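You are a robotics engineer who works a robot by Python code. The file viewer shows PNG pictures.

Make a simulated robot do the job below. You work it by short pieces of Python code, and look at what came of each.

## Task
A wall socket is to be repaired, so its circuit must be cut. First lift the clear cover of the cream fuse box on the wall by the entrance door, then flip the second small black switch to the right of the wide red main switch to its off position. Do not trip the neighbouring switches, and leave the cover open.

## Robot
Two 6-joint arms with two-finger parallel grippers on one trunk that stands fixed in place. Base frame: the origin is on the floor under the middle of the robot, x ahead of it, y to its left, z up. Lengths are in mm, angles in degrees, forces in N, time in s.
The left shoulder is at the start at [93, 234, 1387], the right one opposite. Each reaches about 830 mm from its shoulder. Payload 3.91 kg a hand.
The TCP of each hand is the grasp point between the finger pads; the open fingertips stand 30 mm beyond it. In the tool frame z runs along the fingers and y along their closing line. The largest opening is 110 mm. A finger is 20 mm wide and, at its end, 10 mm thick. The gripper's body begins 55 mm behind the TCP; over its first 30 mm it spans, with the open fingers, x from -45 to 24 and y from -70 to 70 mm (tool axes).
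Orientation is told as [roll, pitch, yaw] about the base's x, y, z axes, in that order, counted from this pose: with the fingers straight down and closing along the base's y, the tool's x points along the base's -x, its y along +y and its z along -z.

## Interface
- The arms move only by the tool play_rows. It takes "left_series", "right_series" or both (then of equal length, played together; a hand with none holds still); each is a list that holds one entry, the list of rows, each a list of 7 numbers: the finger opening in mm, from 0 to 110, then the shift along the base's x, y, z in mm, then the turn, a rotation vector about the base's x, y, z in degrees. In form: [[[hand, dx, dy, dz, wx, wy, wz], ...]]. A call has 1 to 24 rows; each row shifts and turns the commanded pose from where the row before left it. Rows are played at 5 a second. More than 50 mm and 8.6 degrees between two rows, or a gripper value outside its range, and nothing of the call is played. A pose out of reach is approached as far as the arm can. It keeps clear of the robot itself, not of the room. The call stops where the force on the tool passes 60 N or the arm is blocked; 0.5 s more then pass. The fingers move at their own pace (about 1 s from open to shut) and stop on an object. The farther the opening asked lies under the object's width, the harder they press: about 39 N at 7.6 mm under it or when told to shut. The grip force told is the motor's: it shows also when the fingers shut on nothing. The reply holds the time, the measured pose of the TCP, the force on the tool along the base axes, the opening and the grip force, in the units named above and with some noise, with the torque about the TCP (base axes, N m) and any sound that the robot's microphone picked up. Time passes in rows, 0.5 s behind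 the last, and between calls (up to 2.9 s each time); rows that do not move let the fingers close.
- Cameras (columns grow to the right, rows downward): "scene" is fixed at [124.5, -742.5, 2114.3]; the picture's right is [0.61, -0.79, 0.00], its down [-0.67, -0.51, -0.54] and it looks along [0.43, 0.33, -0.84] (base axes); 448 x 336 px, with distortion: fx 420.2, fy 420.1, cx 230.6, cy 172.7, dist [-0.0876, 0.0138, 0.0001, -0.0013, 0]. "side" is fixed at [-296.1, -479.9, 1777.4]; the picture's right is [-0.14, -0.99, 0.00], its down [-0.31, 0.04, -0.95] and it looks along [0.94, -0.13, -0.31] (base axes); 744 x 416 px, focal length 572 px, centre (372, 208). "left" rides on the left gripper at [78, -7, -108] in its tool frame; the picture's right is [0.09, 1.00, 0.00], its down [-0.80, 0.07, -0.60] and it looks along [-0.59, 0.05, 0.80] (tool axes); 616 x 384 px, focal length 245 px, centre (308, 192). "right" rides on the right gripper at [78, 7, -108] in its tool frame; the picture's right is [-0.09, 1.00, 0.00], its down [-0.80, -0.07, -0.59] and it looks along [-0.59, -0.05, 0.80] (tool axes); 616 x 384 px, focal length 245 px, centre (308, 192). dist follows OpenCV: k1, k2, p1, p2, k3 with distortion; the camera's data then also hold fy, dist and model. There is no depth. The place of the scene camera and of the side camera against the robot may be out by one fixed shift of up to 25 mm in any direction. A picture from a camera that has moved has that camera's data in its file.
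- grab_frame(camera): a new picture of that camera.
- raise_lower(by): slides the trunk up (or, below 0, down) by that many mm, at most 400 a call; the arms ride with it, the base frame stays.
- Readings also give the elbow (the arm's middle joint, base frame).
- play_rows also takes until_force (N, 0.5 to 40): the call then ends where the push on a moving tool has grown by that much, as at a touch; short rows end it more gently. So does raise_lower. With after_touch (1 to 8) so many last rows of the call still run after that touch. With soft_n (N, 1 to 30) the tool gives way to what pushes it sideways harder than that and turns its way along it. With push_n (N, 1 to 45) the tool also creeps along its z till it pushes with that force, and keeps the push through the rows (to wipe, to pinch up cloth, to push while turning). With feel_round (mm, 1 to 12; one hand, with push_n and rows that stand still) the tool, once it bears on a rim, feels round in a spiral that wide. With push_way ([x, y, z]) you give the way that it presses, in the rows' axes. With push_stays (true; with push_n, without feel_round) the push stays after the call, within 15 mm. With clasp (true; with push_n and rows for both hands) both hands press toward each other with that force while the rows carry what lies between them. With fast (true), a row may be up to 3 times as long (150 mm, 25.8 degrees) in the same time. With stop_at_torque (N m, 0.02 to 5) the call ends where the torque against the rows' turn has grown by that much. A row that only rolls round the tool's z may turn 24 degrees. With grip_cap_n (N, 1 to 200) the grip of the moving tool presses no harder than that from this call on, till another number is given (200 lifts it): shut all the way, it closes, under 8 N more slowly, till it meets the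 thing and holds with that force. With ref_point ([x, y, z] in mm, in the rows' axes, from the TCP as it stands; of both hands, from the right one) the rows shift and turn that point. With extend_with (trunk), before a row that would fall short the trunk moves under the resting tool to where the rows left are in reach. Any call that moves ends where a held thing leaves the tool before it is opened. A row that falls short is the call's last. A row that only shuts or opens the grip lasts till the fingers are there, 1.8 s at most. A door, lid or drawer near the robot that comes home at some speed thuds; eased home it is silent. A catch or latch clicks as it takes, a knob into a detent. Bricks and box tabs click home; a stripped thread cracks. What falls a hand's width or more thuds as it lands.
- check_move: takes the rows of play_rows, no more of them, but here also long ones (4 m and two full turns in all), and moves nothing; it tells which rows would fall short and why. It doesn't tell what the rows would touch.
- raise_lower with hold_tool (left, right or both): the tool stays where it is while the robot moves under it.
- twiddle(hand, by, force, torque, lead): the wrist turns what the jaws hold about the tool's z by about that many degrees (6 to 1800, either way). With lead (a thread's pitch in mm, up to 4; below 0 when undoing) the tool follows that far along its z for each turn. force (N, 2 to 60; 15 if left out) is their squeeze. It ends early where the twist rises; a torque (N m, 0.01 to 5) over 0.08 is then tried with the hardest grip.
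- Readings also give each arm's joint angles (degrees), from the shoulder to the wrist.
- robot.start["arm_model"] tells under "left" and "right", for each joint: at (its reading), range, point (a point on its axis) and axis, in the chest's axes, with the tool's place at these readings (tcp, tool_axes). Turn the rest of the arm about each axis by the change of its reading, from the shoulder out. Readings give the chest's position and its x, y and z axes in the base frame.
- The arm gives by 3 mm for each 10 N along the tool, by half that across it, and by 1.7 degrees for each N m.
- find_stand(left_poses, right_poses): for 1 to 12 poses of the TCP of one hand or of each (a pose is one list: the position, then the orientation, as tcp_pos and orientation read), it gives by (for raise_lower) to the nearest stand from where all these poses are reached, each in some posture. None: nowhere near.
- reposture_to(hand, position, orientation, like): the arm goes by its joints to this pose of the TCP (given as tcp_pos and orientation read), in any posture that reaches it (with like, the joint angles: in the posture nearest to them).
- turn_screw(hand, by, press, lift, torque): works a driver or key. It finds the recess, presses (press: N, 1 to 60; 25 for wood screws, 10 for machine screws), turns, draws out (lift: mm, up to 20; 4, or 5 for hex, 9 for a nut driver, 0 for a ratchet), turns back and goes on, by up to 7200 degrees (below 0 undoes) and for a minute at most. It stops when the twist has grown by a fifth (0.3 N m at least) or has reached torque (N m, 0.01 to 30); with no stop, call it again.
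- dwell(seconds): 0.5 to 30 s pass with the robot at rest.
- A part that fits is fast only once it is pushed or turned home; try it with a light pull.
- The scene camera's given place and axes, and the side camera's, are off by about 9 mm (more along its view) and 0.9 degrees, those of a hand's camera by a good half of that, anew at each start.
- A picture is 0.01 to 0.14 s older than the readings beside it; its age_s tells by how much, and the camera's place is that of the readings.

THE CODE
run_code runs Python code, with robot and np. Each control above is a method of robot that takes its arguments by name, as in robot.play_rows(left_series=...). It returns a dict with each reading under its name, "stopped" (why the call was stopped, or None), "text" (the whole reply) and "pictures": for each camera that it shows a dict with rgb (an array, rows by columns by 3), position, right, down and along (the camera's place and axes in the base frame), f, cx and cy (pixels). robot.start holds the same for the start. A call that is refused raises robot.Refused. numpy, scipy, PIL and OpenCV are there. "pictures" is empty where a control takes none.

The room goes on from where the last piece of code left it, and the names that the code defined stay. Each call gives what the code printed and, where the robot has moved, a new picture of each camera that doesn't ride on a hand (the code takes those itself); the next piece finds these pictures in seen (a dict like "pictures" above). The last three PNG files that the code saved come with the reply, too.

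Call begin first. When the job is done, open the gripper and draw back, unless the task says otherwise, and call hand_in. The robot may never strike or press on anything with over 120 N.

Request:
begin()

```text
The code runs in /workdir/runs/start0.
t: 0.0
left_tcp_pos: [641.4, 235.0, 1087.6]
left_orientation: [0.0, 0.1, 0.0]
left_contact_force: [-0.5, 0.3, -1.4]
left_moment: [0.0, 0.02, -0.02]
left_gripper_width: 109.9
left_grip_force: 0.1
left_joint angles: [48.7, 11.3, 0.0, 67.8, 13.6, -115.2, 8.2]
left_elbow: [367.4, 267.5, 1171.8]
right_tcp_pos: [242.3, -361.6, 1546.8]
right_orientation: [0.0, 0.1, 0.0]
right_contact_force: [-0.6, -0.1, 0.4]
right_moment: [-0.01, -0.01, -0.01]
right_gripper_width: 109.8
right_grip_force: 0.0
right_joint angles: [35.2, 143.6, 0.0, 110.1, -28.5, 106.5, -158.8]
right_elbow: [-20.9, -449.0, 1634.7]
trunk travel left (down, up): [-876.0, 64.0]
chest position: [3.8, -1.9, 1379.3]
chest axes: [[1.0, 0.0, -0.0032], [0.0, 1.0, 0.0009], [0.0032, -0.0009, 1.0]]
at 0 s; pictures: scene, side
```

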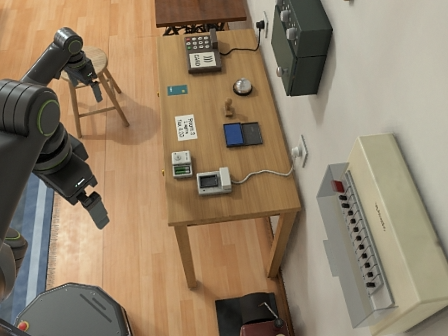

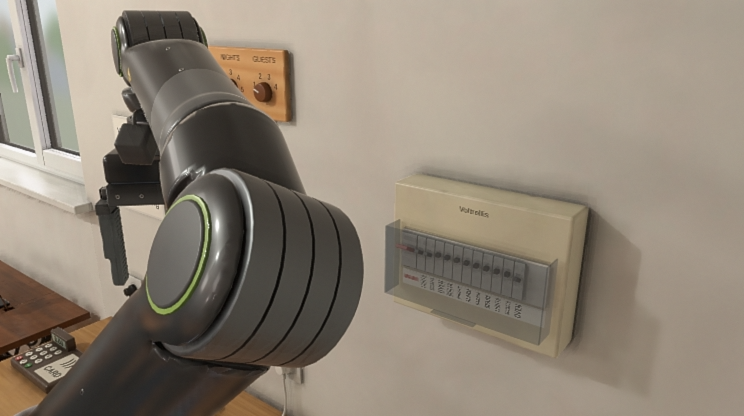

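```python
from PIL import Image
import cv2, json
s=robot.start
print(s.keys())
print(s['arm_model'])
for k,p in s['pictures'].items():
    print(k,{a:b for a,b in p.items() if a!='rgb'})
def up(p,name,box=None,k=3):
    im=Image.fromarray(np.asarray(p['rgb']).astype(np.uint8))
    if box: im=im.crop(box)
    im=im.resize((int(im.width*k),int(im.height*k)),Image.BICUBIC); im.save(name)
up(s['pictures']['side'],'a.png',(360,150,620,380),4)
up(s['pictures']['scene'],'b.png',(290,110,448,336),4)
r=robot.grab_frame(camera='right')
print(r.keys())
print({a:b for a,b in r['pictures']['right'].items() if a!='rgb'})
up(r['pictures']['right'],'c.png',None,2)
```

```text
dict_keys(['stopped', 'text', 't', 'left_tcp_pos', 'left_orientation', 'left_contact_force', 'left_moment', 'left_gripper_width', 'left_grip_force', 'left_joint angles', 'left_elbow', 'right_tcp_pos', 'right_orientation', 'right_contact_force', 'right_moment', 'right_gripper_width', 'right_grip_force', 'right_joint angles', 'right_elbow', 'trunk travel left (down, up)', 'chest position', 'chest axes', 'pictures', 'arm_model'])
{'left': {'at': [48.68, 11.3, 0.0, 67.79, 13.62, -115.17, 8.24], 'range': [[-66.0, 170.0], [-23.0, 147.0], [0.0, 0.0], [2.0, 144.0], [-164.0, 164.0], [-115.0, 115.0], [-172.0, 172.0]], 'point': [[75.5, 166.2, 0.3], [88.5, 234.8, 6.0], [167.5, 246.5, -62.2], [364.9, 270.1, -206.8], [456.8, 261.5, -184.4], [633.0, 236.0, -99.5], [633.3, 236.0, -154.5]], 'axis': [[0.0008, -0.9691, -0.2465], [0.6579, -0.1852, 0.73], [0.0, 0.0, 0.0], [-0.0389, -0.9764, -0.2126], [-0.8934, 0.1293, -0.4303], [-0.1433, -0.9897, 0.0], [-0.0055, 0.0008, 1.0]], 'slides': [False, False, False, False, False, False, False], 'tcp': [634.0, 235.9, -289.5], 'tool_axes': [[-1.0, -0.0001, -0.0055], [-0.0001, 1.0, -0.0008], [0.0055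, -0.0008, -1.0]]}, 'right': {'at': [35.15, 143.58, 0.0, 110.08, -28.54, 106.51, -158.77], 'range': [[-66.0, 170.0], [-23.0, 147.0], [0.0, 0.0], [2.0, 144.0], [-164.0, 164.0], [-115.0, 115.0], [-172.0, 172.0]], 'point': [[75.5, -163.8, 0.6], [85.5, -233.0, 3.7], [47.0, -298.2, 76.4], [-26.5, -447.7, 257.2], [55.0, -426.1, 300.9], [230.9, -357.6, 357.8], [231.2, -357.6, 302.8]], 'axis': [[-0.0008, -0.9687, 0.2483], [-0.8158, -0.143, -0.5604], [0.0, 0.0, 0.0], [-0.4473, 0.7701, 0.4547], [0.8921, 0.3477, 0.2887], [-0.3623, 0.9321, -0.003], [0.0055, -0.0012, -1.0]], 'slides': [False, False, False, False, False, False, False], 'tcp': [232.0, -357.8, 167.8], 'tool_axes': [[-1.0, -0.0002, -0.0055], [-0.0002, 1.0, -0.0012], [0.0055, -0.0012, -1.0]]}}
scene {'position': array([ 124.5, -742.5, 2114.3]), 'right': array([ 0.6078, -0.7941,  0.    ]), 'down': array([-0.666 , -0.5097, -0.5446]), 'along': array([ 0.4325,  0.331 , -0.8387]), 'f': 420.2, 'cx': 230.6, 'cy': 172.7, 'fy': 420.1, 'dist': array([-0.0876,  0.0138,  0.0001, -0.0013,  0.    ]), 'model': 'radial', 'age_s': 0.095}
right {'position': array([ 163.1, -353.5, 1654.5]), 'right': array([0.0871, 0.9962, 0.0016]), 'down': array([ 0.8021, -0.0711,  0.5929]), 'along': array([ 0.5908, -0.0504, -0.8052]), 'f': 245.3, 'cx': 308.0, 'cy': 192.0, 'age_s': 0.113}
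left {'position': array([ 562.7,  226.5, 1196.7]), 'right': array([-0.0882,  0.9961,  0.0015]), 'down': array([0.8021, 0.0702, 0.5932]), 'along': array([ 0.5908,  0.0535, -0.805 ]), 'f': 245.3, 'cx': 308.0, 'cy': 192.0, 'age_s': 0.094}
side {'position': array([-296.1, -479.9, 1777.4]), 'right': array([-0.135 , -0.9908,  0.    ]), 'down': array([-0.3066,  0.0418, -0.9509]), 'along': array([ 0.9422, -0.1284, -0.3094]), 'f': 571.5, 'cx': 372.0, 'cy': 208.0, 'age_s': 0.105}
dict_keys(['stopped', 'text', 'taken', 'pictures'])
{'position': array([ 163.1, -353.5, 1654.5]), 'right': array([0.0871, 0.9962, 0.0016]), 'down': array([ 0.8021, -0.0711,  0.5929]), 'along': array([ 0.5908, -0.0504, -0.8052]), 'f': 245.3, 'cx': 308.0, 'cy': 192.0, 'age_s': 0.113}
at 0 s; pictures: a.png, b.png, c.png
```

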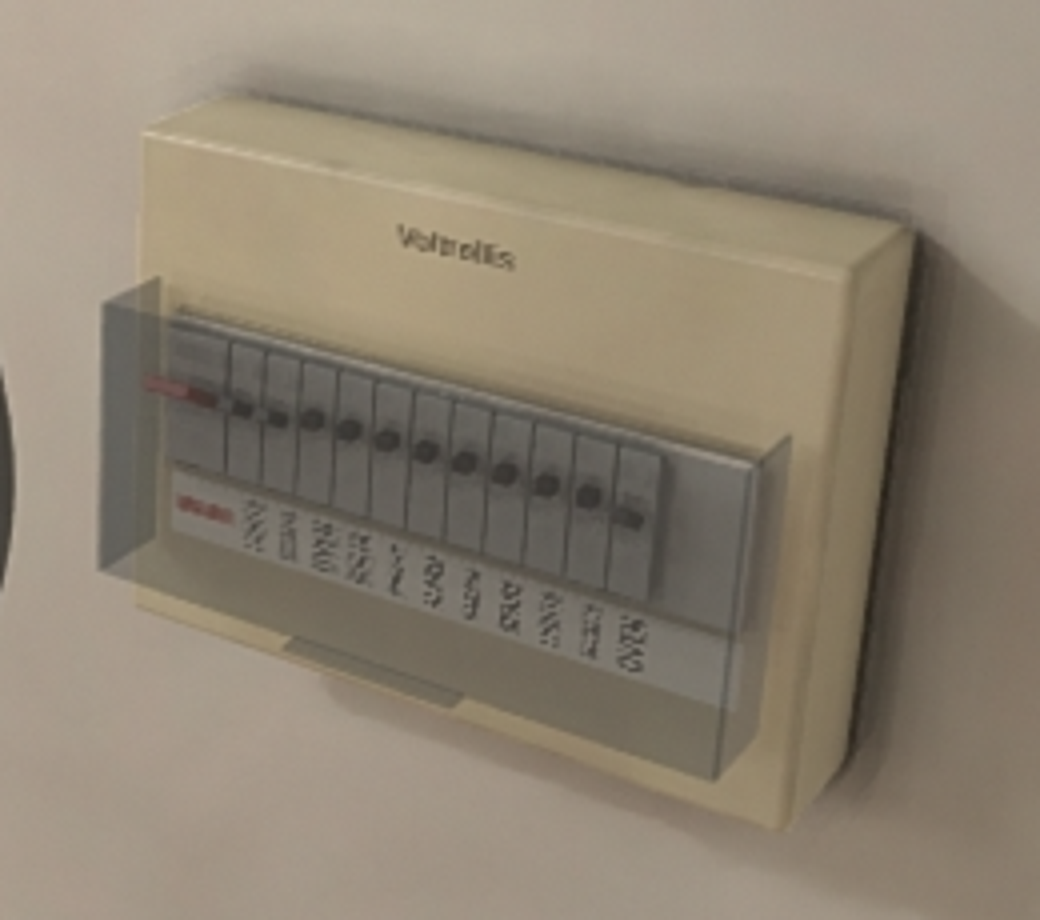

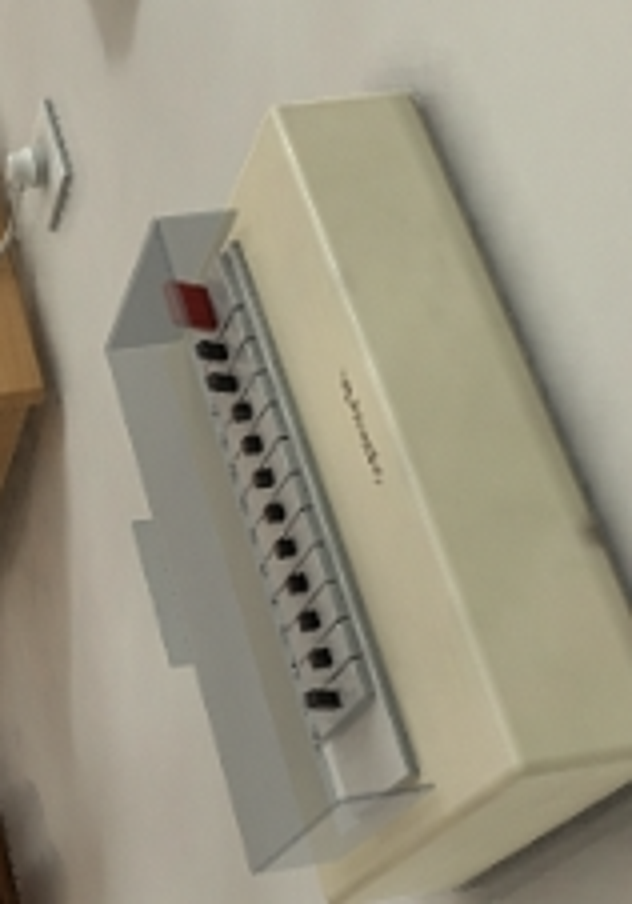

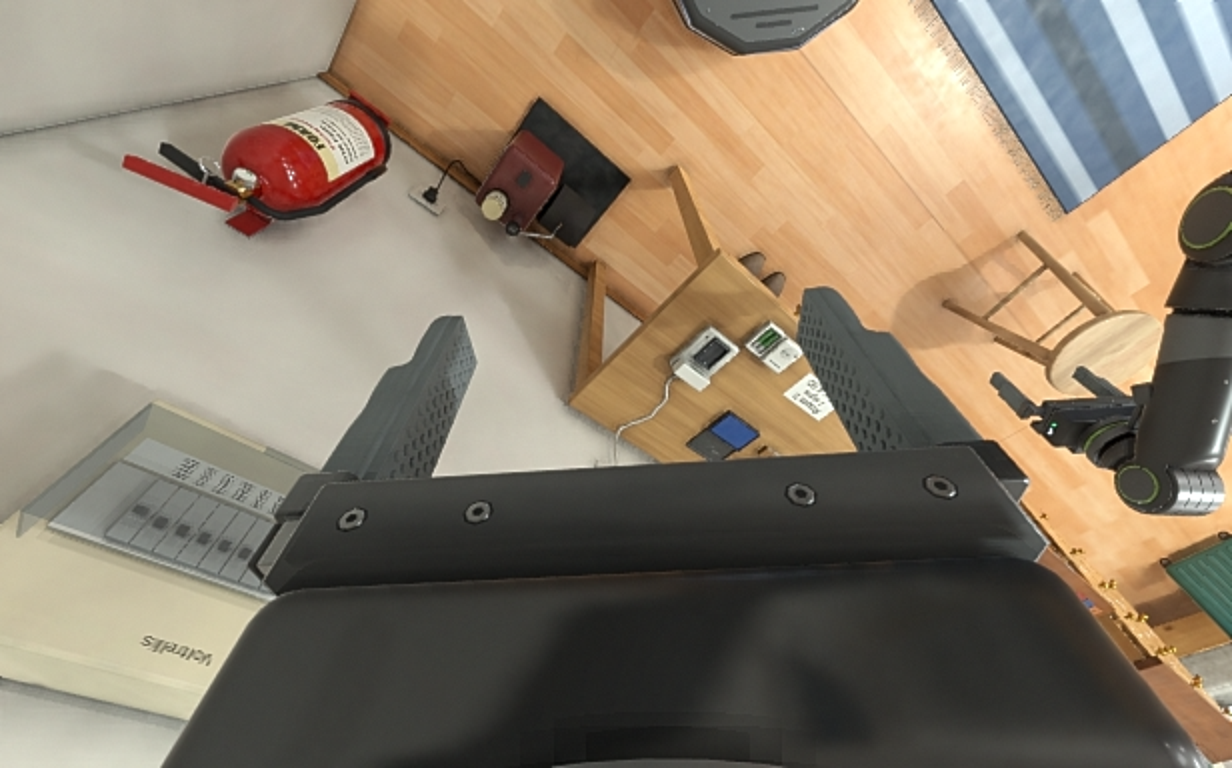

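```python
from scipy.spatial.transform import Rotation as Rot
def ray(p,u,v):
    if 'dist' in p:
        K=np.array([[p['f'],0,p['cx']],[0,p.get('fy',p['f']),p['cy']],[0,0,1]])
        x,y=cv2.undistortPoints(np.array([[[u,v]]],float),K,np.array(p['dist'],float))[0,0]
    else:
        x,y=(u-p['cx'])/p['f'],(v-p['cy'])/p['f']
    d=np.array(p['along'])+x*np.array(p['right'])+y*np.array(p['down'])
    return np.array(p['position'],float),d/np.linalg.norm(d)
def proj(p,X):
    X=np.atleast_2d(np.array(X,float))-p['position']
    c=np.stack([X@p['right'],X@p['down'],X@p['along']],1)
    x,y=c[:,0]/c[:,2],c[:,1]/c[:,2]
    if 'dist' in p:
        k1,k2,p1,p2,k3=p['dist']; r2=x*x+y*y; f=1+k1*r2+k2*r2*r2
        x,y=x*f+2*p1*x*y+p2*(r2+2*x*x), y*f+p1*(r2+2*y*y)+2*p2*x*y
    return np.stack([p['cx']+p['f']*x,p['cy']+p.get('fy',p['f'])*y],1)
def tri(rays):
    A=np.zeros((3,3));b=np.zeros(3)
    for o,d in rays:
        M=np.eye(3)-np.outer(d,d);A+=M;b+=M@o
    X=np.linalg.solve(A,b)
    return X,[round(float(np.linalg.norm(np.cross(X-o,d))),1) for o,d in rays]
np.set_printoptions(precision=1,suppress=True)
S0=s['pictures']['side'];C0=s['pictures']['scene']
pts={'boxTL':((144,131),(275,105)),'boxTR':((848,267),(524,768)),'backTL':((226,97),(412,94)),
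'cTL':((104,302),(157,218)),'cBL':((99,570),(106,348)),'cTR':((757,462),(337,800)),'cBR':((716,780),(253,872)),
'cTLb':((160,277),(235,209)),'cTRb':((791,435),(433,786)),
'tabL':((283,648),(134,521)),'tabR':((455,708),(170,665)),'red':((175,388),(175,303)),'s1':((238,408),(203,350)),'s2':((274,417),(213,382)),'s3':((311,420),(238,410)),'s11':((626,517),(312,698))}
P={}
for k,(a,b) in pts.items():
    X,e=tri([ray(S0,a[0]/4+360,a[1]/4+150),ray(C0,b[0]/4+290,b[1]/4+110)])
    P[k]=X;print(k,X,e)
```

```text
boxTL [ 635.6 -646.  1516.4] [2.6, 2.6]
boxTR [ 423.  -862.1 1516. ] [1.0, 1.0]
backTL [ 680.3 -692.5 1517.6] [1.3, 1.3]
cTL [ 592.4 -622.5 1454.9] [2.3, 2.3]
cBL [ 588.9 -620.6 1333. ] [2.3, 2.3]
cTR [ 395.7 -820.1 1456. ] [2.8, 2.8]
cBR [ 395.8 -818.  1329.9] [2.0, 2.0]
cTLb [ 619.  -650.5 1455.7] [2.9, 2.9]
cTRb [ 426.2 -848.4 1451.3] [1.7, 1.7]
tabL [ 512.  -684.  1331.6] [2.1, 2.1]
tabR [ 457.  -737.8 1331.4] [3.0, 3.0]
red [ 577.9 -649.4 1420.9] [3.4, 3.4]
s1 [ 566.3 -673.2 1415.5] [4.0, 4.0]
s2 [ 553.7 -685.6 1416. ] [3.9, 3.9]
s3 [ 548.8 -701.3 1415.2] [2.6, 2.6]
s11 [ 446.1 -795.6 1413.3] [2.9, 2.9]
at 0 s; pictures: none, as the robot has not moved
```

```python
from scipy.optimize import least_squares
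U=P['boxTR']-P['boxTL'];U[2]=0;U/=np.linalg.norm(U);Z=np.array([0,0,1.]);N=np.cross(Z,U)
print(U.round(4).tolist(),N.round(4).tolist())
def toW(X): X=np.array(X,float);return np.array([X@U,X@N,X@Z])
def frW(w): return w[0]*U+w[1]*N+w[2]*Z
for k in P: print(k,toW(P[k]))
R0=np.diag([-1.,1,-1])
def o2R(o): return Rot.from_euler('xyz',o,degrees=True).as_matrix()@R0
def R2o(R): return Rot.from_matrix(R@R0).as_euler('xyz',degrees=True)
AM=s['arm_model']
last=s
def fk(q,hand='right',st=None):
    st=st or last
    m=AM[hand];Rm=np.eye(3);t=np.zeros(3);pts=[]
    for i in range(7):
        p=np.array(m['point'][i]);a=np.array(m['axis'][i])
        pts.append(Rm@p+t)
        if np.linalg.norm(a)<.5: continue
        r=Rot.from_rotvec(a/np.linalg.norm(a)*np.radians(q[i]-m['at'][i])).as_matrix()
        t=t+Rm@(p-r@p);Rm=Rm@r
    C=np.array(st['chest axes']).T;c=np.array(st['chest position'])
    return C@(Rm@np.array(m['tcp'])+t)+c, C@Rm@np.array(m['tool_axes']).T,[C@p+c for p in pts]
print(fk(s['right_joint angles'])[:2])
def ik(pos,R,hand='right',n=25,q0=None):
    rg=np.array(AM[hand]['range']);idx=[0,1,3,4,5,6];sol=[]
    rs=np.random.RandomState(0)
    def f(x):
        q=np.zeros(7);q[idx]=x;p,r,_=fk(q,hand)
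        return np.r_[p-pos,200*Rot.from_matrix(r@R.T).as_rotvec()]
    for k in range(n if q0 is None else 1):
        x0=rs.uniform(rg[idx,0],rg[idx,1]) if q0 is None else np.clip(np.array(q0)[idx],rg[idx,0]+.01,rg[idx,1]-.01)
        o=least_squares(f,x0,bounds=(rg[idx,0],rg[idx,1]),max_nfev=60)
        if o.cost<1:
            q=np.zeros(7);q[idx]=o.x
            if not any(np.abs(q-z).max()<2 for z in sol): sol.append(q)
    return sol
def toolR(pitch,roll=0,yaw=0):
    # fingers toward the wall, pitched up by pitch, yawed to the right by yaw; roll 0: camera on top, 90: camera to the right
    B=np.stack([Z,U,N],1)
    return Rot.from_rotvec(-Z*np.radians(yaw)).as_matrix()@Rot.from_rotvec(U*np.radians(pitch)).as_matrix()@B@Rot.from_euler('z',roll,degrees=True).as_matrix()
print(toolR(20)[:,2].round(2).tolist())
print('shoulder',toW([93,-234,1387]),'tcp',toW(s['right_tcp_pos']))
for roll in (0,90,180,-90):
  for w,pt in (([150,720,1400],20),([150,830,1320],30),([70,850,1420],0)):
    print(roll,w,pt)
    for q in ik(frW(w),toolR(pt,roll),n=12): print('   ',q,'elbow',toW(fk(q)[2][3]))
```

```text
[-0.7013, -0.7129, 0.0] [0.7129, -0.7013, 0.0]
boxTL [  14.8  906.1 1516.4]
boxTR [ 318.   906.1 1516. ]
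backTL [  16.6  970.6 1517.6]
cTL [  28.3  858.9 1454.9]
cBL [  29.4  855.  1333. ]
cTR [ 307.2  857.2 1456. ]
cBR [ 305.6  855.8 1329.9]
cTLb [  29.7  897.5 1455.7]
cTRb [ 306.   898.8 1451.3]
tabL [ 128.6  844.6 1331.6]
tabR [ 205.5  843.2 1331.4]
red [  57.6  867.4 1420.9]
s1 [  82.8  875.9 1415.5]
s2 [ 100.5  875.5 1416. ]
s3 [ 115.   883.1 1415.2]
s11 [ 254.3  876.  1413.3]
(array([ 236.2, -359.6, 1546.1]), array([[-1., -0.,  0.],
       [-0.,  1., -0.],
       [-0., -0., -1.]]))
[0.67, -0.66, 0.34]
shoulder [ 101.6  230.4 1387. ] tcp [  87.9  426.3 1546.8]
0 [150, 720, 1400] 20
0 [150, 830, 1320] 30
    [ -5.   68.7   0.   92.9 117.7  55.4 119.4] elbow [ 344.7  451.1 1251.6]
    [ -5.   68.7   0.   92.8 -62.3 -55.4 -60.6] elbow [ 344.6  451.2 1251.6]
0 [70, 850, 1420] 0
    [  19.1   77.9    0.   101.7    3.4  -63.5 -112.9] elbow [ 300.5  512.9 1321.5]
    [-34.  135.7   0.   98.6   9.6 -55.  -39.7] elbow [ 217.3  477.6 1591.9]
90 [150, 720, 1400] 20
90 [150, 830, 1320] 30
    [ -5.   68.7   0.   92.8 -62.3 -55.4  29.4] elbow [ 344.6  451.2 1251.5]
    [  -5.    68.7    0.    92.8  117.7   55.4 -150.6] elbow [ 344.6  451.1 1251.6]
90 [70, 850, 1420] 0
    [ 19.1  77.9   0.  101.7   3.4 -63.5 -22.9] elbow [ 300.5  512.9 1321.4]
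    [-34.  135.7   0.   98.6   9.6 -55.   50.3] elbow [ 217.3  477.6 1591.8]
180 [150, 720, 1400] 20
180 [150, 830, 1320] 30
    [ -5.   68.7   0.   92.8 -62.4 -55.4 119.4] elbow [ 344.5  451.2 1251.4]
    [ -5.   68.7   0.   92.8 117.7  55.4 -60.6] elbow [ 344.6  451.2 1251.4]
180 [70, 850, 1420] 0
    [ 19.1  77.8   0.  101.7   3.3 -63.5  67.1] elbow [ 300.4  512.9 1321.3]
-90 [150, 720, 1400] 20
-90 [150, 830, 1320] 30
    [  -5.    68.7    0.    92.8  -62.3  -55.4 -150.6] elbow [ 344.6  451.2 1251.5]
    [ -5.   68.7   0.   92.8 117.7  55.4  29.4] elbow [ 344.6  451.2 1251.5]
-90 [70, 850, 1420] 0
    [ 19.1  77.8   0.  101.7   3.4 -63.5 157.1] elbow [ 300.4  512.9 1321.3]
    [ -34.   135.7    0.    98.6    9.6  -55.  -129.7] elbow [ 217.1  477.6 1591.9]
at 0 s; pictures: none, as the robot has not moved
```

```python
pr=r['pictures']['right']
for uv in ((320,75),(356,0),(585,275)):
    o,d=ray(pr,uv[0]/2,uv[1]/2);print(toW(o-d*o[2]/d[2]))
for w,pt in (([150,760,1400],20),([150,760,1400],0),([150,720,1400],0),([150,720,1300],20),([150,760,1300],20),([100,740,1420],10),([150,760,1480],-10),([150,720,1300],40),([150,760,1550],40)):
    print(w,pt)
    for q in ik(frW(w),toolR(pt,0),n=16): print('   ',q,'elbow',toW(fk(q)[2][3]))
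```

```text
[711.7 993.9  -0. ]
[699.  764.4   0. ]
[-243.6  997.4    0. ]
[150, 760, 1400] 20
[150, 760, 1400] 0
[150, 720, 1400] 0
[150, 720, 1300] 20
    [-28.2  83.1   0.  120.  134.9  79.  117.3] elbow [ 394.2  428.1 1344.7]
    [-28.2  83.1   0.  120.  -45.1 -79.  -62.7] elbow [ 394.2  428.1 1344.6]
[150, 760, 1300] 20
    [-21.2  79.1   0.  112.1 134.6  70.1 115.5] elbow [ 385.8  432.5 1317.1]
    [-21.2  79.1   0.  112.1 -45.4 -70.1 -64.6] elbow [ 385.8  432.5 1317. ]
[100, 740, 1420] 10
[150, 760, 1480] -10
[150, 720, 1300] 40
    [-18.4  64.8   0.  108.  103.7  72.  120.3] elbow [ 377.   402.4 1236.4]
    [-18.4  64.8   0.  108.  -76.3 -72.  -59.7] elbow [ 377.   402.5 1236.3]
[150, 760, 1550] 40
at 0 s; pictures: none, as the robot has not moved
```

```python
q_now=np.array(s['right_joint angles'])
for w,pt,yw in (([0,620,1300],30,0),([50,650,1300],30,10),([0,600,1350],20,20)):
    for q in ik(frW(w),toolR(pt,0,yw),n=16):
        print(w,pt,yw,q)
        for t in np.linspace(0,1,9):
            p,R,pts_=fk(q_now+(q-q_now)*t)
            print('      tip',toW(p+30*R[:,2]),'wrist',toW(pts_[5]),'elbow',toW(pts_[3]))
```

```text
[0, 620, 1300] 30 0 [  -3.1   26.5    0.   129.7  -74.   -53.6 -109.6]
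      tip [  90.7  420.6 1516.1] wrist [  91.2  420.1 1736.1] elbow [ 336.1  299.7 1636.2]
      tip [  13.3  479.6 1466.1] wrist [  84.1  487.5 1674.3] elbow [ 341.3  379.9 1592.2]
      tip [ -64.4  515.  1430.5] wrist [  73.7  536.8 1600.3] elbow [ 339.5  444.2 1527.8]
      tip [-129.1  536.8 1414.3] wrist [  61.7  565.8 1520. ] elbow [ 332.1  487.  1448.1]
      tip [-168.9  557.4 1414.5] wrist [  49.   574.2 1439.1] elbow [ 319.8  504.4 1359.5]
      tip [-175.2  584.8 1419.4] wrist [  36.4  563.7 1363.2] elbow [ 303.1  495.3 1269.8]
      tip [-144.9  617.9 1412.5] wrist [  24.1  537.5 1296.9] elbow [ 281.7  460.8 1186.4]
      tip [ -82.4  644.9 1379.5] wrist [  12.   499.8 1243.6] elbow [ 255.3  404.4 1116.4]
      tip [  -0.  646. 1315.] wrist [  -0.   455.4 1205. ] elbow [ 223.1  331.9 1065.6]
[50, 650, 1300] 30 10 [ -3.8  36.6   0.  125.7 107.3  66.7  74.1]
      tip [  90.7  420.6 1516.1] wrist [  91.2  420.1 1736.1] elbow [ 336.1  299.7 1636.2]
      tip [  45.7  384.4 1487.5] wrist [  84.4  484.9 1679.4] elbow [ 340.3  374.2 1597.3]
      tip [  21.4  352.5 1500. ] wrist [  75.6  534.4 1611.2] elbow [ 339.5  435.2 1540.4]
      tip [  17.4  352.1 1537.7] wrist [  66.1  566.7 1535.7] elbow [ 334.9  478.  1469.3]
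      tip [  28.4  395.4 1572.7] wrist [  56.7  580.8 1457.7] elbow [ 327.2  499.3 1389.2]
      tip [  46.1  474.6 1576.3] wrist [  47.6  577.6 1381.9] elbow [ 316.6  497.6 1306. ]
      tip [  61.6  566.3 1531.2] wrist [  38.9  558.9 1312.5] elbow [ 302.9  473.2 1226. ]
      tip [  66.5  641.  1437.9] wrist [  30.3  527.8 1252.8] elbow [ 285.4  428.3 1155. ]
      tip [  54.5  675.6 1315. ] wrist [  21.5  487.9 1205.1] elbow [ 263.1  366.8 1098.1]
[50, 650, 1300] 30 10 [  -3.7   36.6    0.   125.7  -72.7  -66.6 -105.9]
      tip [  90.7  420.6 1516.1] wrist [  91.2  420.1 1736.1] elbow [ 336.1  299.7 1636.2]
      tip [   9.   482.9 1472.8] wrist [  84.4  484.9 1679.4] elbow [ 340.3  374.2 1597.3]
      tip [ -69.5  525.4 1446.1] wrist [  75.6  534.5 1611.2] elbow [ 339.5  435.2 1540.4]
      tip [-130.8  557.9 1438.1] wrist [  66.1  566.7 1535.7] elbow [ 334.9  478.  1469.3]
      tip [-162.6  590.3 1442.4] wrist [  56.7  580.9 1457.7] elbow [ 327.2  499.3 1389.2]
      tip [-156.9  627.4 1445.8] wrist [  47.6  577.7 1381.9] elbow [ 316.6  497.6 1306. ]
      tip [-112.7  664.4 1432. ] wrist [  38.9  559.  1312.4] elbow [ 302.9  473.2 1226. ]
      tip [ -37.   686.9 1389. ] wrist [  30.3  527.9 1252.7] elbow [ 285.3  428.3 1155. ]
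      tip [  54.5  675.6 1315. ] wrist [  21.4  487.9 1205. ] elbow [ 263.1  366.8 1098.1]
[0, 600, 1350] 20 20 [  13.4   14.2    0.   135.5  -72.7  -71.7 -144.1]
      tip [  90.7  420.6 1516.1] wrist [  91.2  420.1 1736.1] elbow [ 336.1  299.7 1636.2]
      tip [   3.   476.5 1471.4] wrist [  87.4  483.5 1674.4] elbow [ 345.3  384.2 1584.4]
      tip [ -85.1  503.2 1453.8] wrist [  74.4  527.8 1603.4] elbow [ 340.3  453.  1512.8]
      tip [-152.8  515.2 1465.9] wrist [  54.8  551.5 1529.2] elbow [ 322.   499.9 1427.1]
      tip [-184.1  529.7 1496.5] wrist [  31.   554.9 1457.9] elbow [ 292.   520.9 1334.5]
      tip [-172.4  557.6 1522.9] wrist [   5.7  540.5 1394.8] elbow [ 252.4  514.5 1243.3]
      tip [-123.4  596.5 1518.1] wrist [ -19.3  512.1 1343.6] elbow [ 205.2  481.8 1161.4]
      tip [ -54.7  628.5 1463.4] wrist [ -42.   474.4 1306.8] elbow [ 152.8  426.5 1096.5]
      tip [   9.6  626.5 1360.3] wrist [ -61.1  432.2 1285.1] elbow [  97.7  354.3 1054.4]
at 0 s; pictures: none, as the robot has not moved
```

```python
def show(r):
    global last
    last=r
    print('t',r['t'],'stopped',r['stopped'])
    R=o2R(r['right_orientation']);p=np.array(r['right_tcp_pos'])
    print(' tcpW',toW(p),'tipW',toW(p+30*R[:,2]),'z',[round(float(x),3) for x in toW(R[:,2])],'x',[round(float(x),3) for x in toW(R[:,0])])
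    print(' F_W',toW(r['right_contact_force']),'M',r['right_moment'],'w',r['right_gripper_width'],'gf',r['right_grip_force'],'q',r['right_joint angles'])
    for l in r['text'].split('\n'):
        if not l.startswith(('left_','right_','t:','chest','trunk')): print('  |',l)
shots={}
def snap(name,k=2,cam='right',box=None):
    p=robot.grab_frame(camera=cam)['pictures'][cam];shots[name]=p;up(p,name+'.png',box,k);return p
r=robot.reposture_to(hand='right',position=frW([50,650,1300]).tolist(),orientation=R2o(toolR(30,0,10)).tolist(),like=[-3.8,36.6,0,125.7,107.3,66.7,74.1])
show(r);snap('v1')
```

```text
Traceback (most recent call last):
  File "code6", line 14, in <module>
    r=robot.reposture_to(hand='right',position=frW([50,650,1300]).tolist(),orientation=R2o(toolR(30,0,10)).tolist(),like=[-3.8,36.6,0,125.7,107.3,66.7,74.1])
Refused: it found no way there; nothing moved
at 0 s; pictures: scene, side
```

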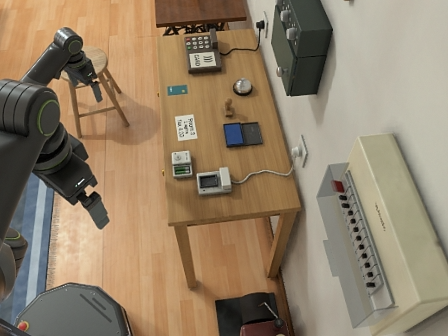

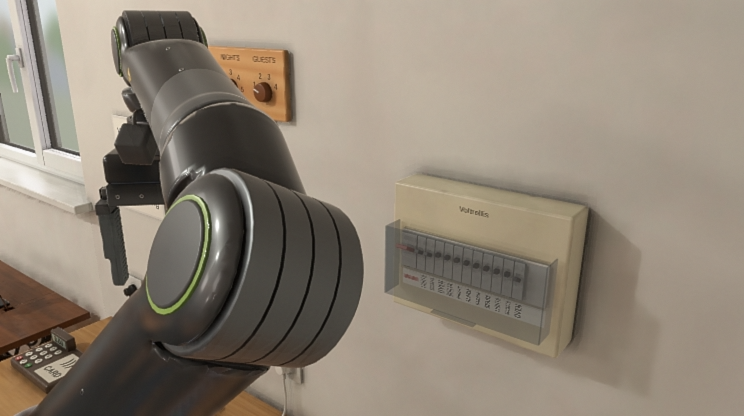

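```python
q_goal=np.array([-3.8,36.6,0,125.7,107.3,66.7,74.1])
for t in (0.25,0.5,0.75,1.0):
    q=q_now+(q_goal-q_now)*t
    p,R,_=fk(q)
    try:
        r=robot.reposture_to(hand='right',position=p.tolist(),orientation=R2o(R).tolist(),like=q.tolist())
    except robot.Refused as e:
        print(t,'refused',e);break
    show(r)
    if r['stopped']: break
snap('v1')
```

```text
t 1.8 stopped None
 tcpW [  27.9  379.6 1514.8] tipW [  20.5  354.8 1499.6] z [-0.244, -0.828, -0.505] x [0.199, -0.553, 0.809]
 F_W [-0.9  0.4  0.4] M [0.03, -0.01, -0.02] w 109.8 gf 0.1 q [28.0, 114.5, 0.0, 114.6, 4.5, 96.1, -97.4]
0.5 refused it found no way there; nothing moved
at 2 s; pictures: scene, side, v1.png
```

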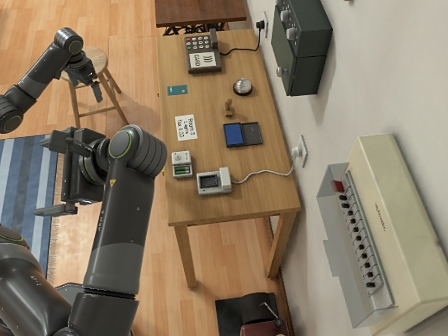

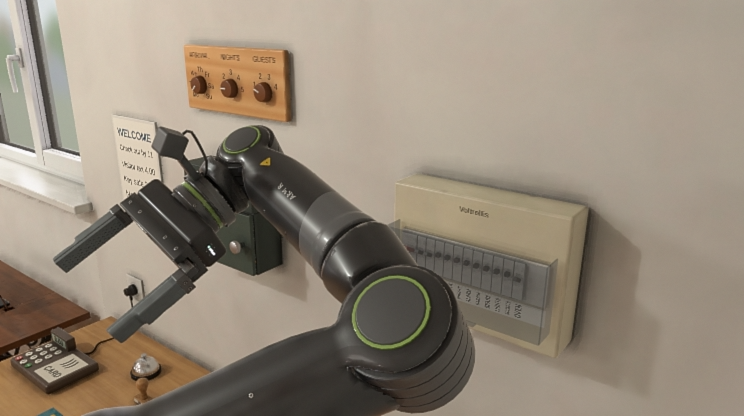

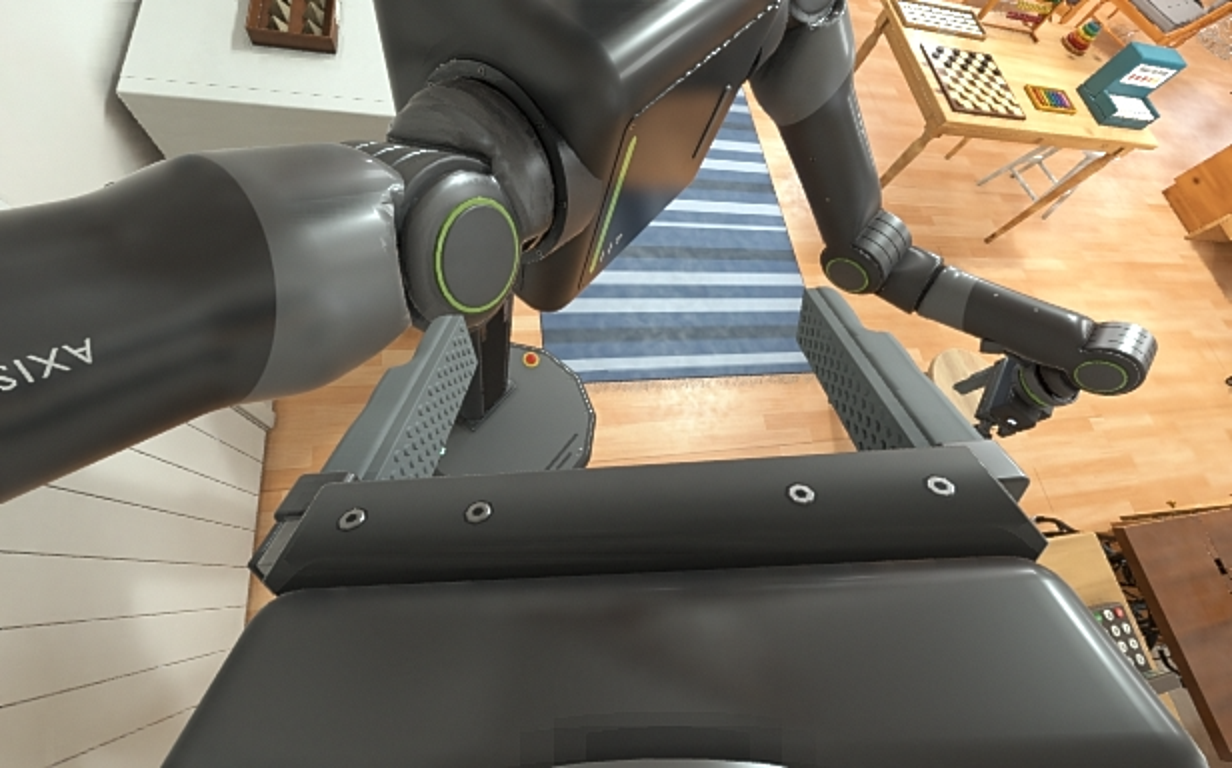

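```python
for t in (0.75,0.85,0.65,1.0):
    q=q_now+(q_goal-q_now)*t
    p,R,_=fk(q)
    try:
        r=robot.reposture_to(hand='right',position=p.tolist(),orientation=R2o(R).tolist(),like=q.tolist())
    except robot.Refused as e:
        print(t,'refused',e);continue
    print(t);show(r);break
```

```text
0.75 refused it found no way there; nothing moved
0.85 refused it found no way there; nothing moved
0.65 refused it found no way there; nothing moved
1.0 refused it found no way there; nothing moved
at 2 s; pictures: scene, side
```

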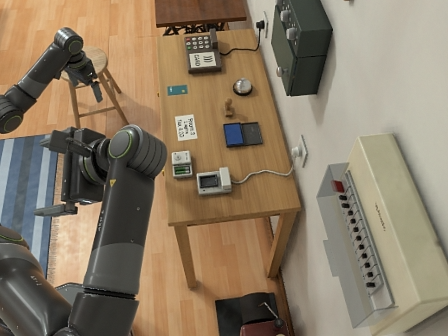

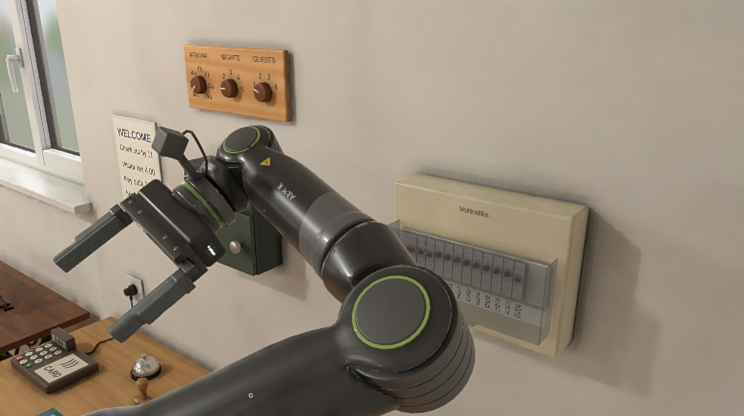

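```python
def cur():
    return np.array(last['right_tcp_pos']),o2R(last['right_orientation'])
def chk(pos,R,g=110):
    p0,Ra=cur()
    row=[g]+(np.array(pos)-p0).tolist()+np.degrees(Rot.from_matrix(R@Ra.T).as_rotvec()).tolist()
    return robot.check_move(right_series=[[row]])['text']
for w,pt,yw in (([50,650,1300],30,10),([150,740,1320],30,0),([100,850,1420],0,0)):
    print(w,chk(frW(w),toolR(pt,0,yw)))
    print(robot.find_stand(right_poses=[frW(w).tolist()+R2o(toolR(pt,0,yw)).tolist()])['text'])
```

```text
[50, 650, 1300] right hand would fall short: row 1 (row 1: the arm can't take that pose from this posture; short by 344.0 mm and 173.0 degrees; another posture of the arm reaches the last pose; with extend_with the robot looks for a place from which the rows are in reach)
by: 0.0
[150, 740, 1320] right hand would fall short: row 1 (row 1: the arm can't take that pose from this posture; short by 426.0 mm and 166.0 degrees; another posture of the arm reaches the last pose; with extend_with the robot looks for a place from which the rows are in reach)
by: 0.0
[100, 850, 1420] right hand would fall short: row 1 (row 1: the arm can't take that pose from this posture; short by 481.0 mm and 168.0 degrees; another posture of the arm reaches the last pose; with extend_with the robot looks for a place from which the rows are in reach)
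solution.py:74: UserWarning: Gimbal lock detected. Setting third angle to zero since it is not possible to uniquely determine all angles.
by: 0.0
at 2 s; pictures: scene, side
```

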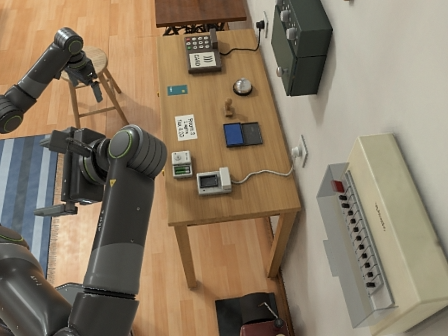

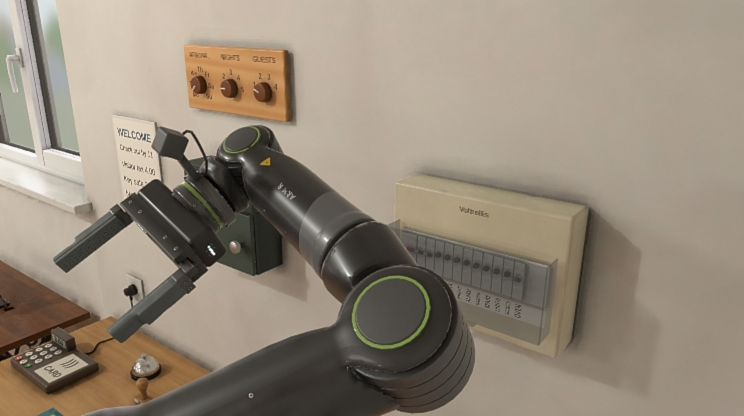

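```python
import warnings;warnings.filterwarnings('ignore')
qa=np.array(last['right_joint angles'])
def pathinfo(qa,q):
    ps=[fk(qa+(q-qa)*t) for t in np.linspace(0,1,21)]
    A,B=ps[0][0],ps[-1][0]
    dev=0
    for p,_,_ in ps:
        t=np.clip((p-A)@(B-A)/((B-A)@(B-A)),0,1);dev=max(dev,np.linalg.norm(p-A-t*(B-A)))
    dev2=max(np.linalg.norm(p-A-t*(B-A)) for (p,_,_),t in zip(ps,np.linspace(0,1,21)))
    return dict(dev=round(dev),dev2=round(dev2),sink=round(min(A[2],B[2])-min(p[2] for p,_,_ in ps)),nmax=round(max(max(toW(p+30*R[:,2])[1],toW(k[5])[1]) for p,R,k in ps)),umax=round(max(toW(k[3])[0] for p,R,k in ps)))
for t in (.5,.65,.75,.85,1): print(t,pathinfo(qa,q_now+(q_goal-q_now)*t))
cands=[[20,70,0,100,5,90,-97],[20,50,0,100,5,60,-97],[10,40,0,110,5,30,-97],[20,60,0,90,5,60,-97],[28,80,0,100,5,96,-97]]
for q in cands:
    q=np.array(q,float);p,R,k=fk(q);print(q,toW(p),toW(R[:,2]*10),pathinfo(qa,q))
```

```text
0.5 {'dev': 15, 'dev2': 19, 'sink': 0, 'nmax': 582, 'umax': 340}
0.65 {'dev': 32, 'dev2': 48, 'sink': 0, 'nmax': 582, 'umax': 340}
0.75 {'dev': 49, 'dev2': 73, 'sink': 0, 'nmax': 582, 'umax': 340}
0.85 {'dev': 70, 'dev2': 101, 'sink': 0, 'nmax': 630, 'umax': 340}
1 {'dev': 109, 'dev2': 146, 'sink': 0, 'nmax': 677, 'umax': 340}
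[ 20.  70.   0. 100.   5.  90. -97.] [ -13.5  501.9 1446.9] [-3.5 -8.8  3.2] {'dev': 13, 'dev2': 14, 'sink': 0, 'nmax': 668, 'umax': 340}
[ 20.  50.   0. 100.   5.  60. -97.] [-104.6  563.1 1431.9] [-5.2 -4.5  7.3] {'dev': 22, 'dev2': 25, 'sink': 0, 'nmax': 653, 'umax': 340}
[ 10.  40.   0. 110.   5.  30. -97.] [-146.5  582.3 1363.4] [-7.   0.3  7.1] {'dev': 39, 'dev2': 42, 'sink': 0, 'nmax': 615, 'umax': 340}
[ 20.  60.   0.  90.   5.  60. -97.] [ -85.1  636.  1433. ] [-7.  -3.5  6.2] {'dev': 37, 'dev2': 42, 'sink': 0, 'nmax': 702, 'umax': 340}
[ 28.  80.   0. 100.   5.  96. -97.] [   9.3  479.5 1496.5] [-3.  -9.5  0.7] {'dev': 9, 'dev2': 9, 'sink': 0, 'nmax': 660, 'umax': 340}
at 2 s; pictures: none, as the robot has not moved
```

```python
def rep(q):
    q=np.array(q,float);p,R,k=fk(q)
    try:
        r=robot.reposture_to(hand='right',position=p.tolist(),orientation=R2o(R).tolist(),like=q.tolist())
    except robot.Refused as e:
        print(q,'refused',e);return False
    print(q,'ok');show(r);return True
for q in ([10,40,0,110,5,30,-97],[20,50,0,100,5,60,-97],[20,70,0,100,5,90,-97],[28,80,0,100,5,96,-97]):
    if rep(q):break
```

```text
[ 10.  40.   0. 110.   5.  30. -97.] refused it found no way there; nothing moved
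[ 20.  50.   0. 100.   5.  60. -97.] refused it found no way there; nothing moved
[ 20.  70.   0. 100.   5.  90. -97.] refused it found no way there; nothing moved
[ 28.  80.   0. 100.   5.  96. -97.] refused it found no way there; nothing moved
at 2 s; pictures: scene, side
```

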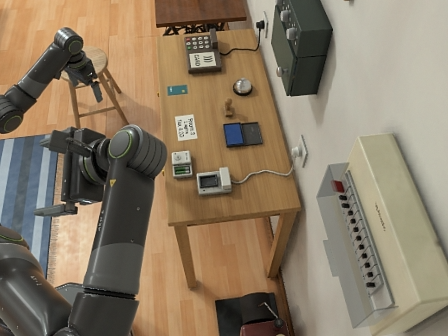

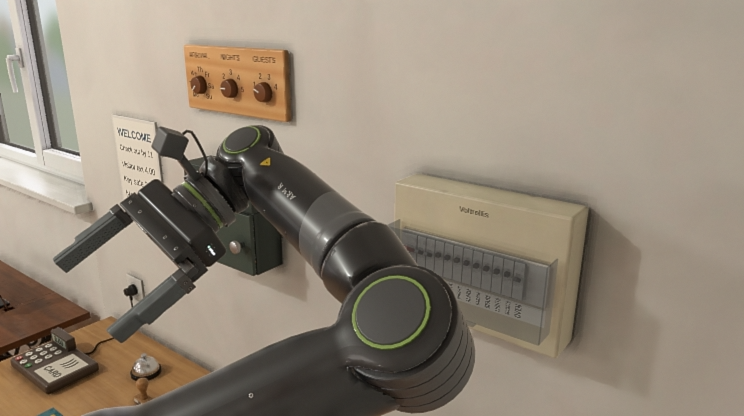

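```python
for q in ([28,105,0,114,5,96,-97],[28,95,0,110,5,96,-97],[28,80,0,100,5,96,-97],[20,50,0,100,5,60,-97]):
    p,R,k=fk(np.array(q,float));print(q,chk(p,R))
p,R,k=fk(np.array([10,40,0,110,5,30,-97.]))
try:
    r=robot.reposture_to(hand='right',position=p.tolist(),orientation=R2o(R).tolist());show(r)
except robot.Refused as e: print('refused',e)
```

```text
[28, 105, 0, 114, 5, 96, -97] every row is in reach
[28, 95, 0, 110, 5, 96, -97] every row is in reach
[28, 80, 0, 100, 5, 96, -97] every row is in reach
[20, 50, 0, 100, 5, 60, -97] every row is in reach
refused it found no way there; nothing moved
at 2 s; pictures: scene, side
```

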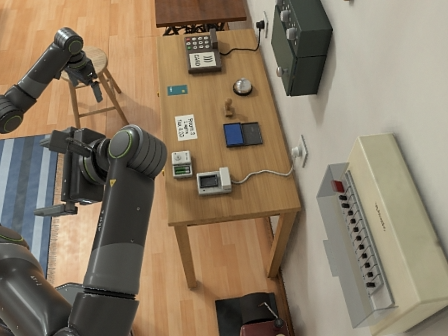

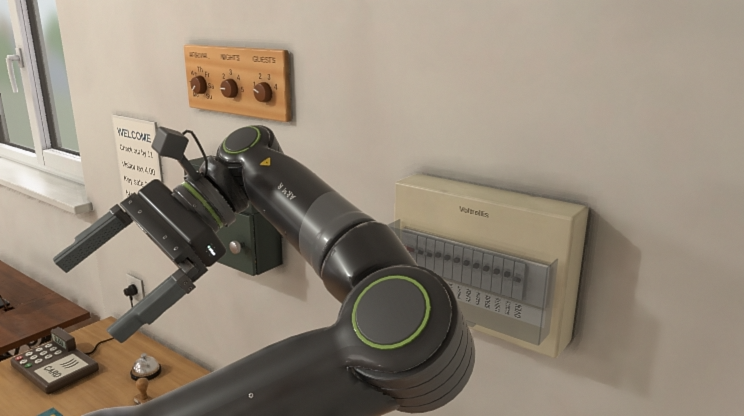

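```python
for q in ([28,114.5,0,110,5,40,-97],[28,114.5,0,114,5,70,-97],[30,125,0,112,-8,100,-120]):
    p,R,k=fk(np.array(q,float));print(toW(p),pathinfo(qa,np.array(q,float)))
    if rep(q):break
```

```text
[ -95.8  500.1 1612.2] {'dev': 26, 'dev2': 26, 'sink': 0, 'nmax': 550, 'umax': 340}
[ 28.  114.5   0.  110.    5.   40.  -97. ] ok
t 3.8 stopped None
 tcpW [ -97.8  503.5 1612.4] tipW [-126.7  495.7 1610.3] z [-0.963, -0.26, -0.069] x [0.114, -0.626, 0.772]
 F_W [ 0.4 -0.3  0.7] M [0.03, 0.0, 0.02] w 109.8 gf 0.0 q [28.8, 114.4, 0.0, 110.0, 4.0, 40.0, -95.6]
at 4 s; pictures: scene, side
```

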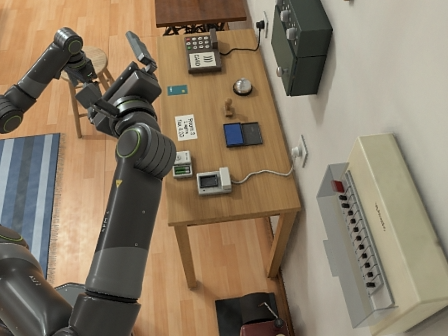

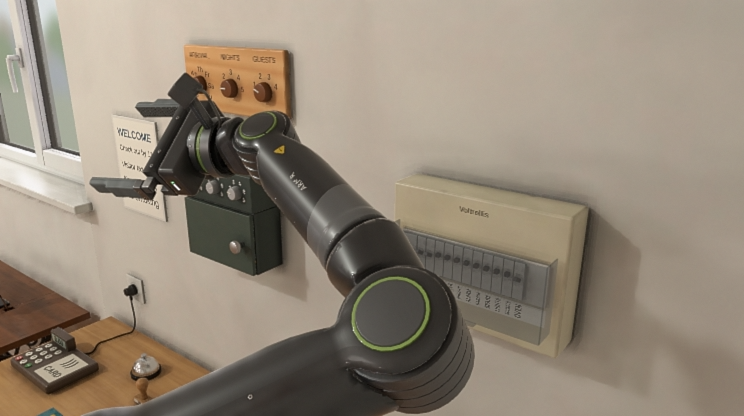

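```python
qa=np.array(last['right_joint angles'])
for q in ([-3.7,36.6,0,125.7,-72.7,-66.6,-105.9],[0,45,0,120,-40,-20,-97],[0,50,0,115,5,20,-97],[15,70,0,112,5,30,-97],[25,90,0,110,5,40,-97]):
    q=np.array(q,float);p,R,k=fk(q);pi=pathinfo(qa,q);print(toW(p),toW(10*R[:,2]),pi)
    if pi['nmax']<740 and rep(q):break
```

```text
[  49.   651.5 1301. ] [1.5 8.5 5. ] {'dev': 127, 'dev2': 128, 'sink': 0, 'nmax': 711, 'umax': 341}
[  -3.7   36.6    0.   125.7  -72.7  -66.6 -105.9] refused it found no way there; nothing moved
[-101.6  659.6 1285.5] [-6.7  6.6  3.3] {'dev': 52, 'dev2': 54, 'sink': 0, 'nmax': 679, 'umax': 341}
[  0.  45.   0. 120. -40. -20. -97.] refused it found no way there; nothing moved
[-123.5  589.  1313.3] [-8.7  1.4  4.8] {'dev': 33, 'dev2': 33, 'sink': 0, 'nmax': 613, 'umax': 341}
[  0.  50.   0. 115.   5.  20. -97.] refused it found no way there; nothing moved
[-124.9  577.2 1456.7] [-8.7 -2.   4.5] {'dev': 11, 'dev2': 11, 'sink': 0, 'nmax': 617, 'umax': 341}
[ 15.  70.   0. 112.   5.  30. -97.] refused it found no way there; nothing moved
[-103.7  532.7 1555.9] [-8.9 -4.   2.4] {'dev': 2, 'dev2': 2, 'sink': 0, 'nmax': 608, 'umax': 341}
[ 25.  90.   0. 110.   5.  40. -97.] ok
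t 6.3 stopped None
 tcpW [-103.2  533.4 1556.2] tipW [-129.8  521.5 1563.4] z [-0.886, -0.396, 0.242] x [0.373, -0.3, 0.878]
 F_W [ 0.8 -0.2  0.7] M [0.03, -0.01, -0.02] w 109.8 gf 0.0 q [-1.9, 121.4, 0.0, 109.5, 54.0, 58.5, -138.9]
at 6 s; pictures: scene, side
```

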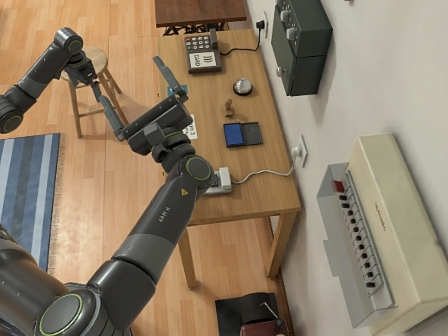

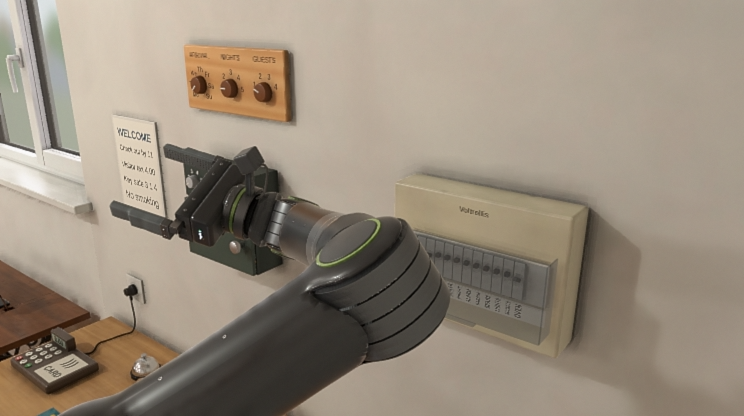

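```python
def rows_joint(qa,qb,n,g=110):
    ps=[fk(qa+(qb-qa)*t)[:2] for t in np.linspace(0,1,n+1)]
    return [[g]+(b[0]-a[0]).tolist()+np.degrees(Rot.from_matrix(b[1]@a[1].T).as_rotvec()).tolist() for a,b in zip(ps,ps[1:])]
qa=np.array(last['right_joint angles'])
qb=np.array([5,50,0,112,30,45,-125.])
print(pathinfo(qa,qb),toW(fk(qb)[0]),toW(fk(qb)[2][3]))
rows=rows_joint(qa,qb,20)
print(np.abs(np.array(rows)).max(0))
print(robot.check_move(right_series=[rows])['text'])
snap('v2')
```

```text
{'dev': 37, 'dev2': 38, 'sink': 0, 'nmax': 623, 'umax': 346} [ -74.9  574.3 1398.7] [ 270.1  443.6 1158.5]
[110.    1.7   9.6   8.9   2.6   0.2   0.4]
right hand would fall short: row 14, 15, 16, 17, 18, 19, 20 (row 14: joint 5 at its end (1 is at the shoulder); short by 4.0 mm and 1.0 degrees; another posture of the arm reaches the last pose; with extend_with the robot looks for a place from which the rows are in reach)
at 6 s; pictures: scene, side, v2.png
```

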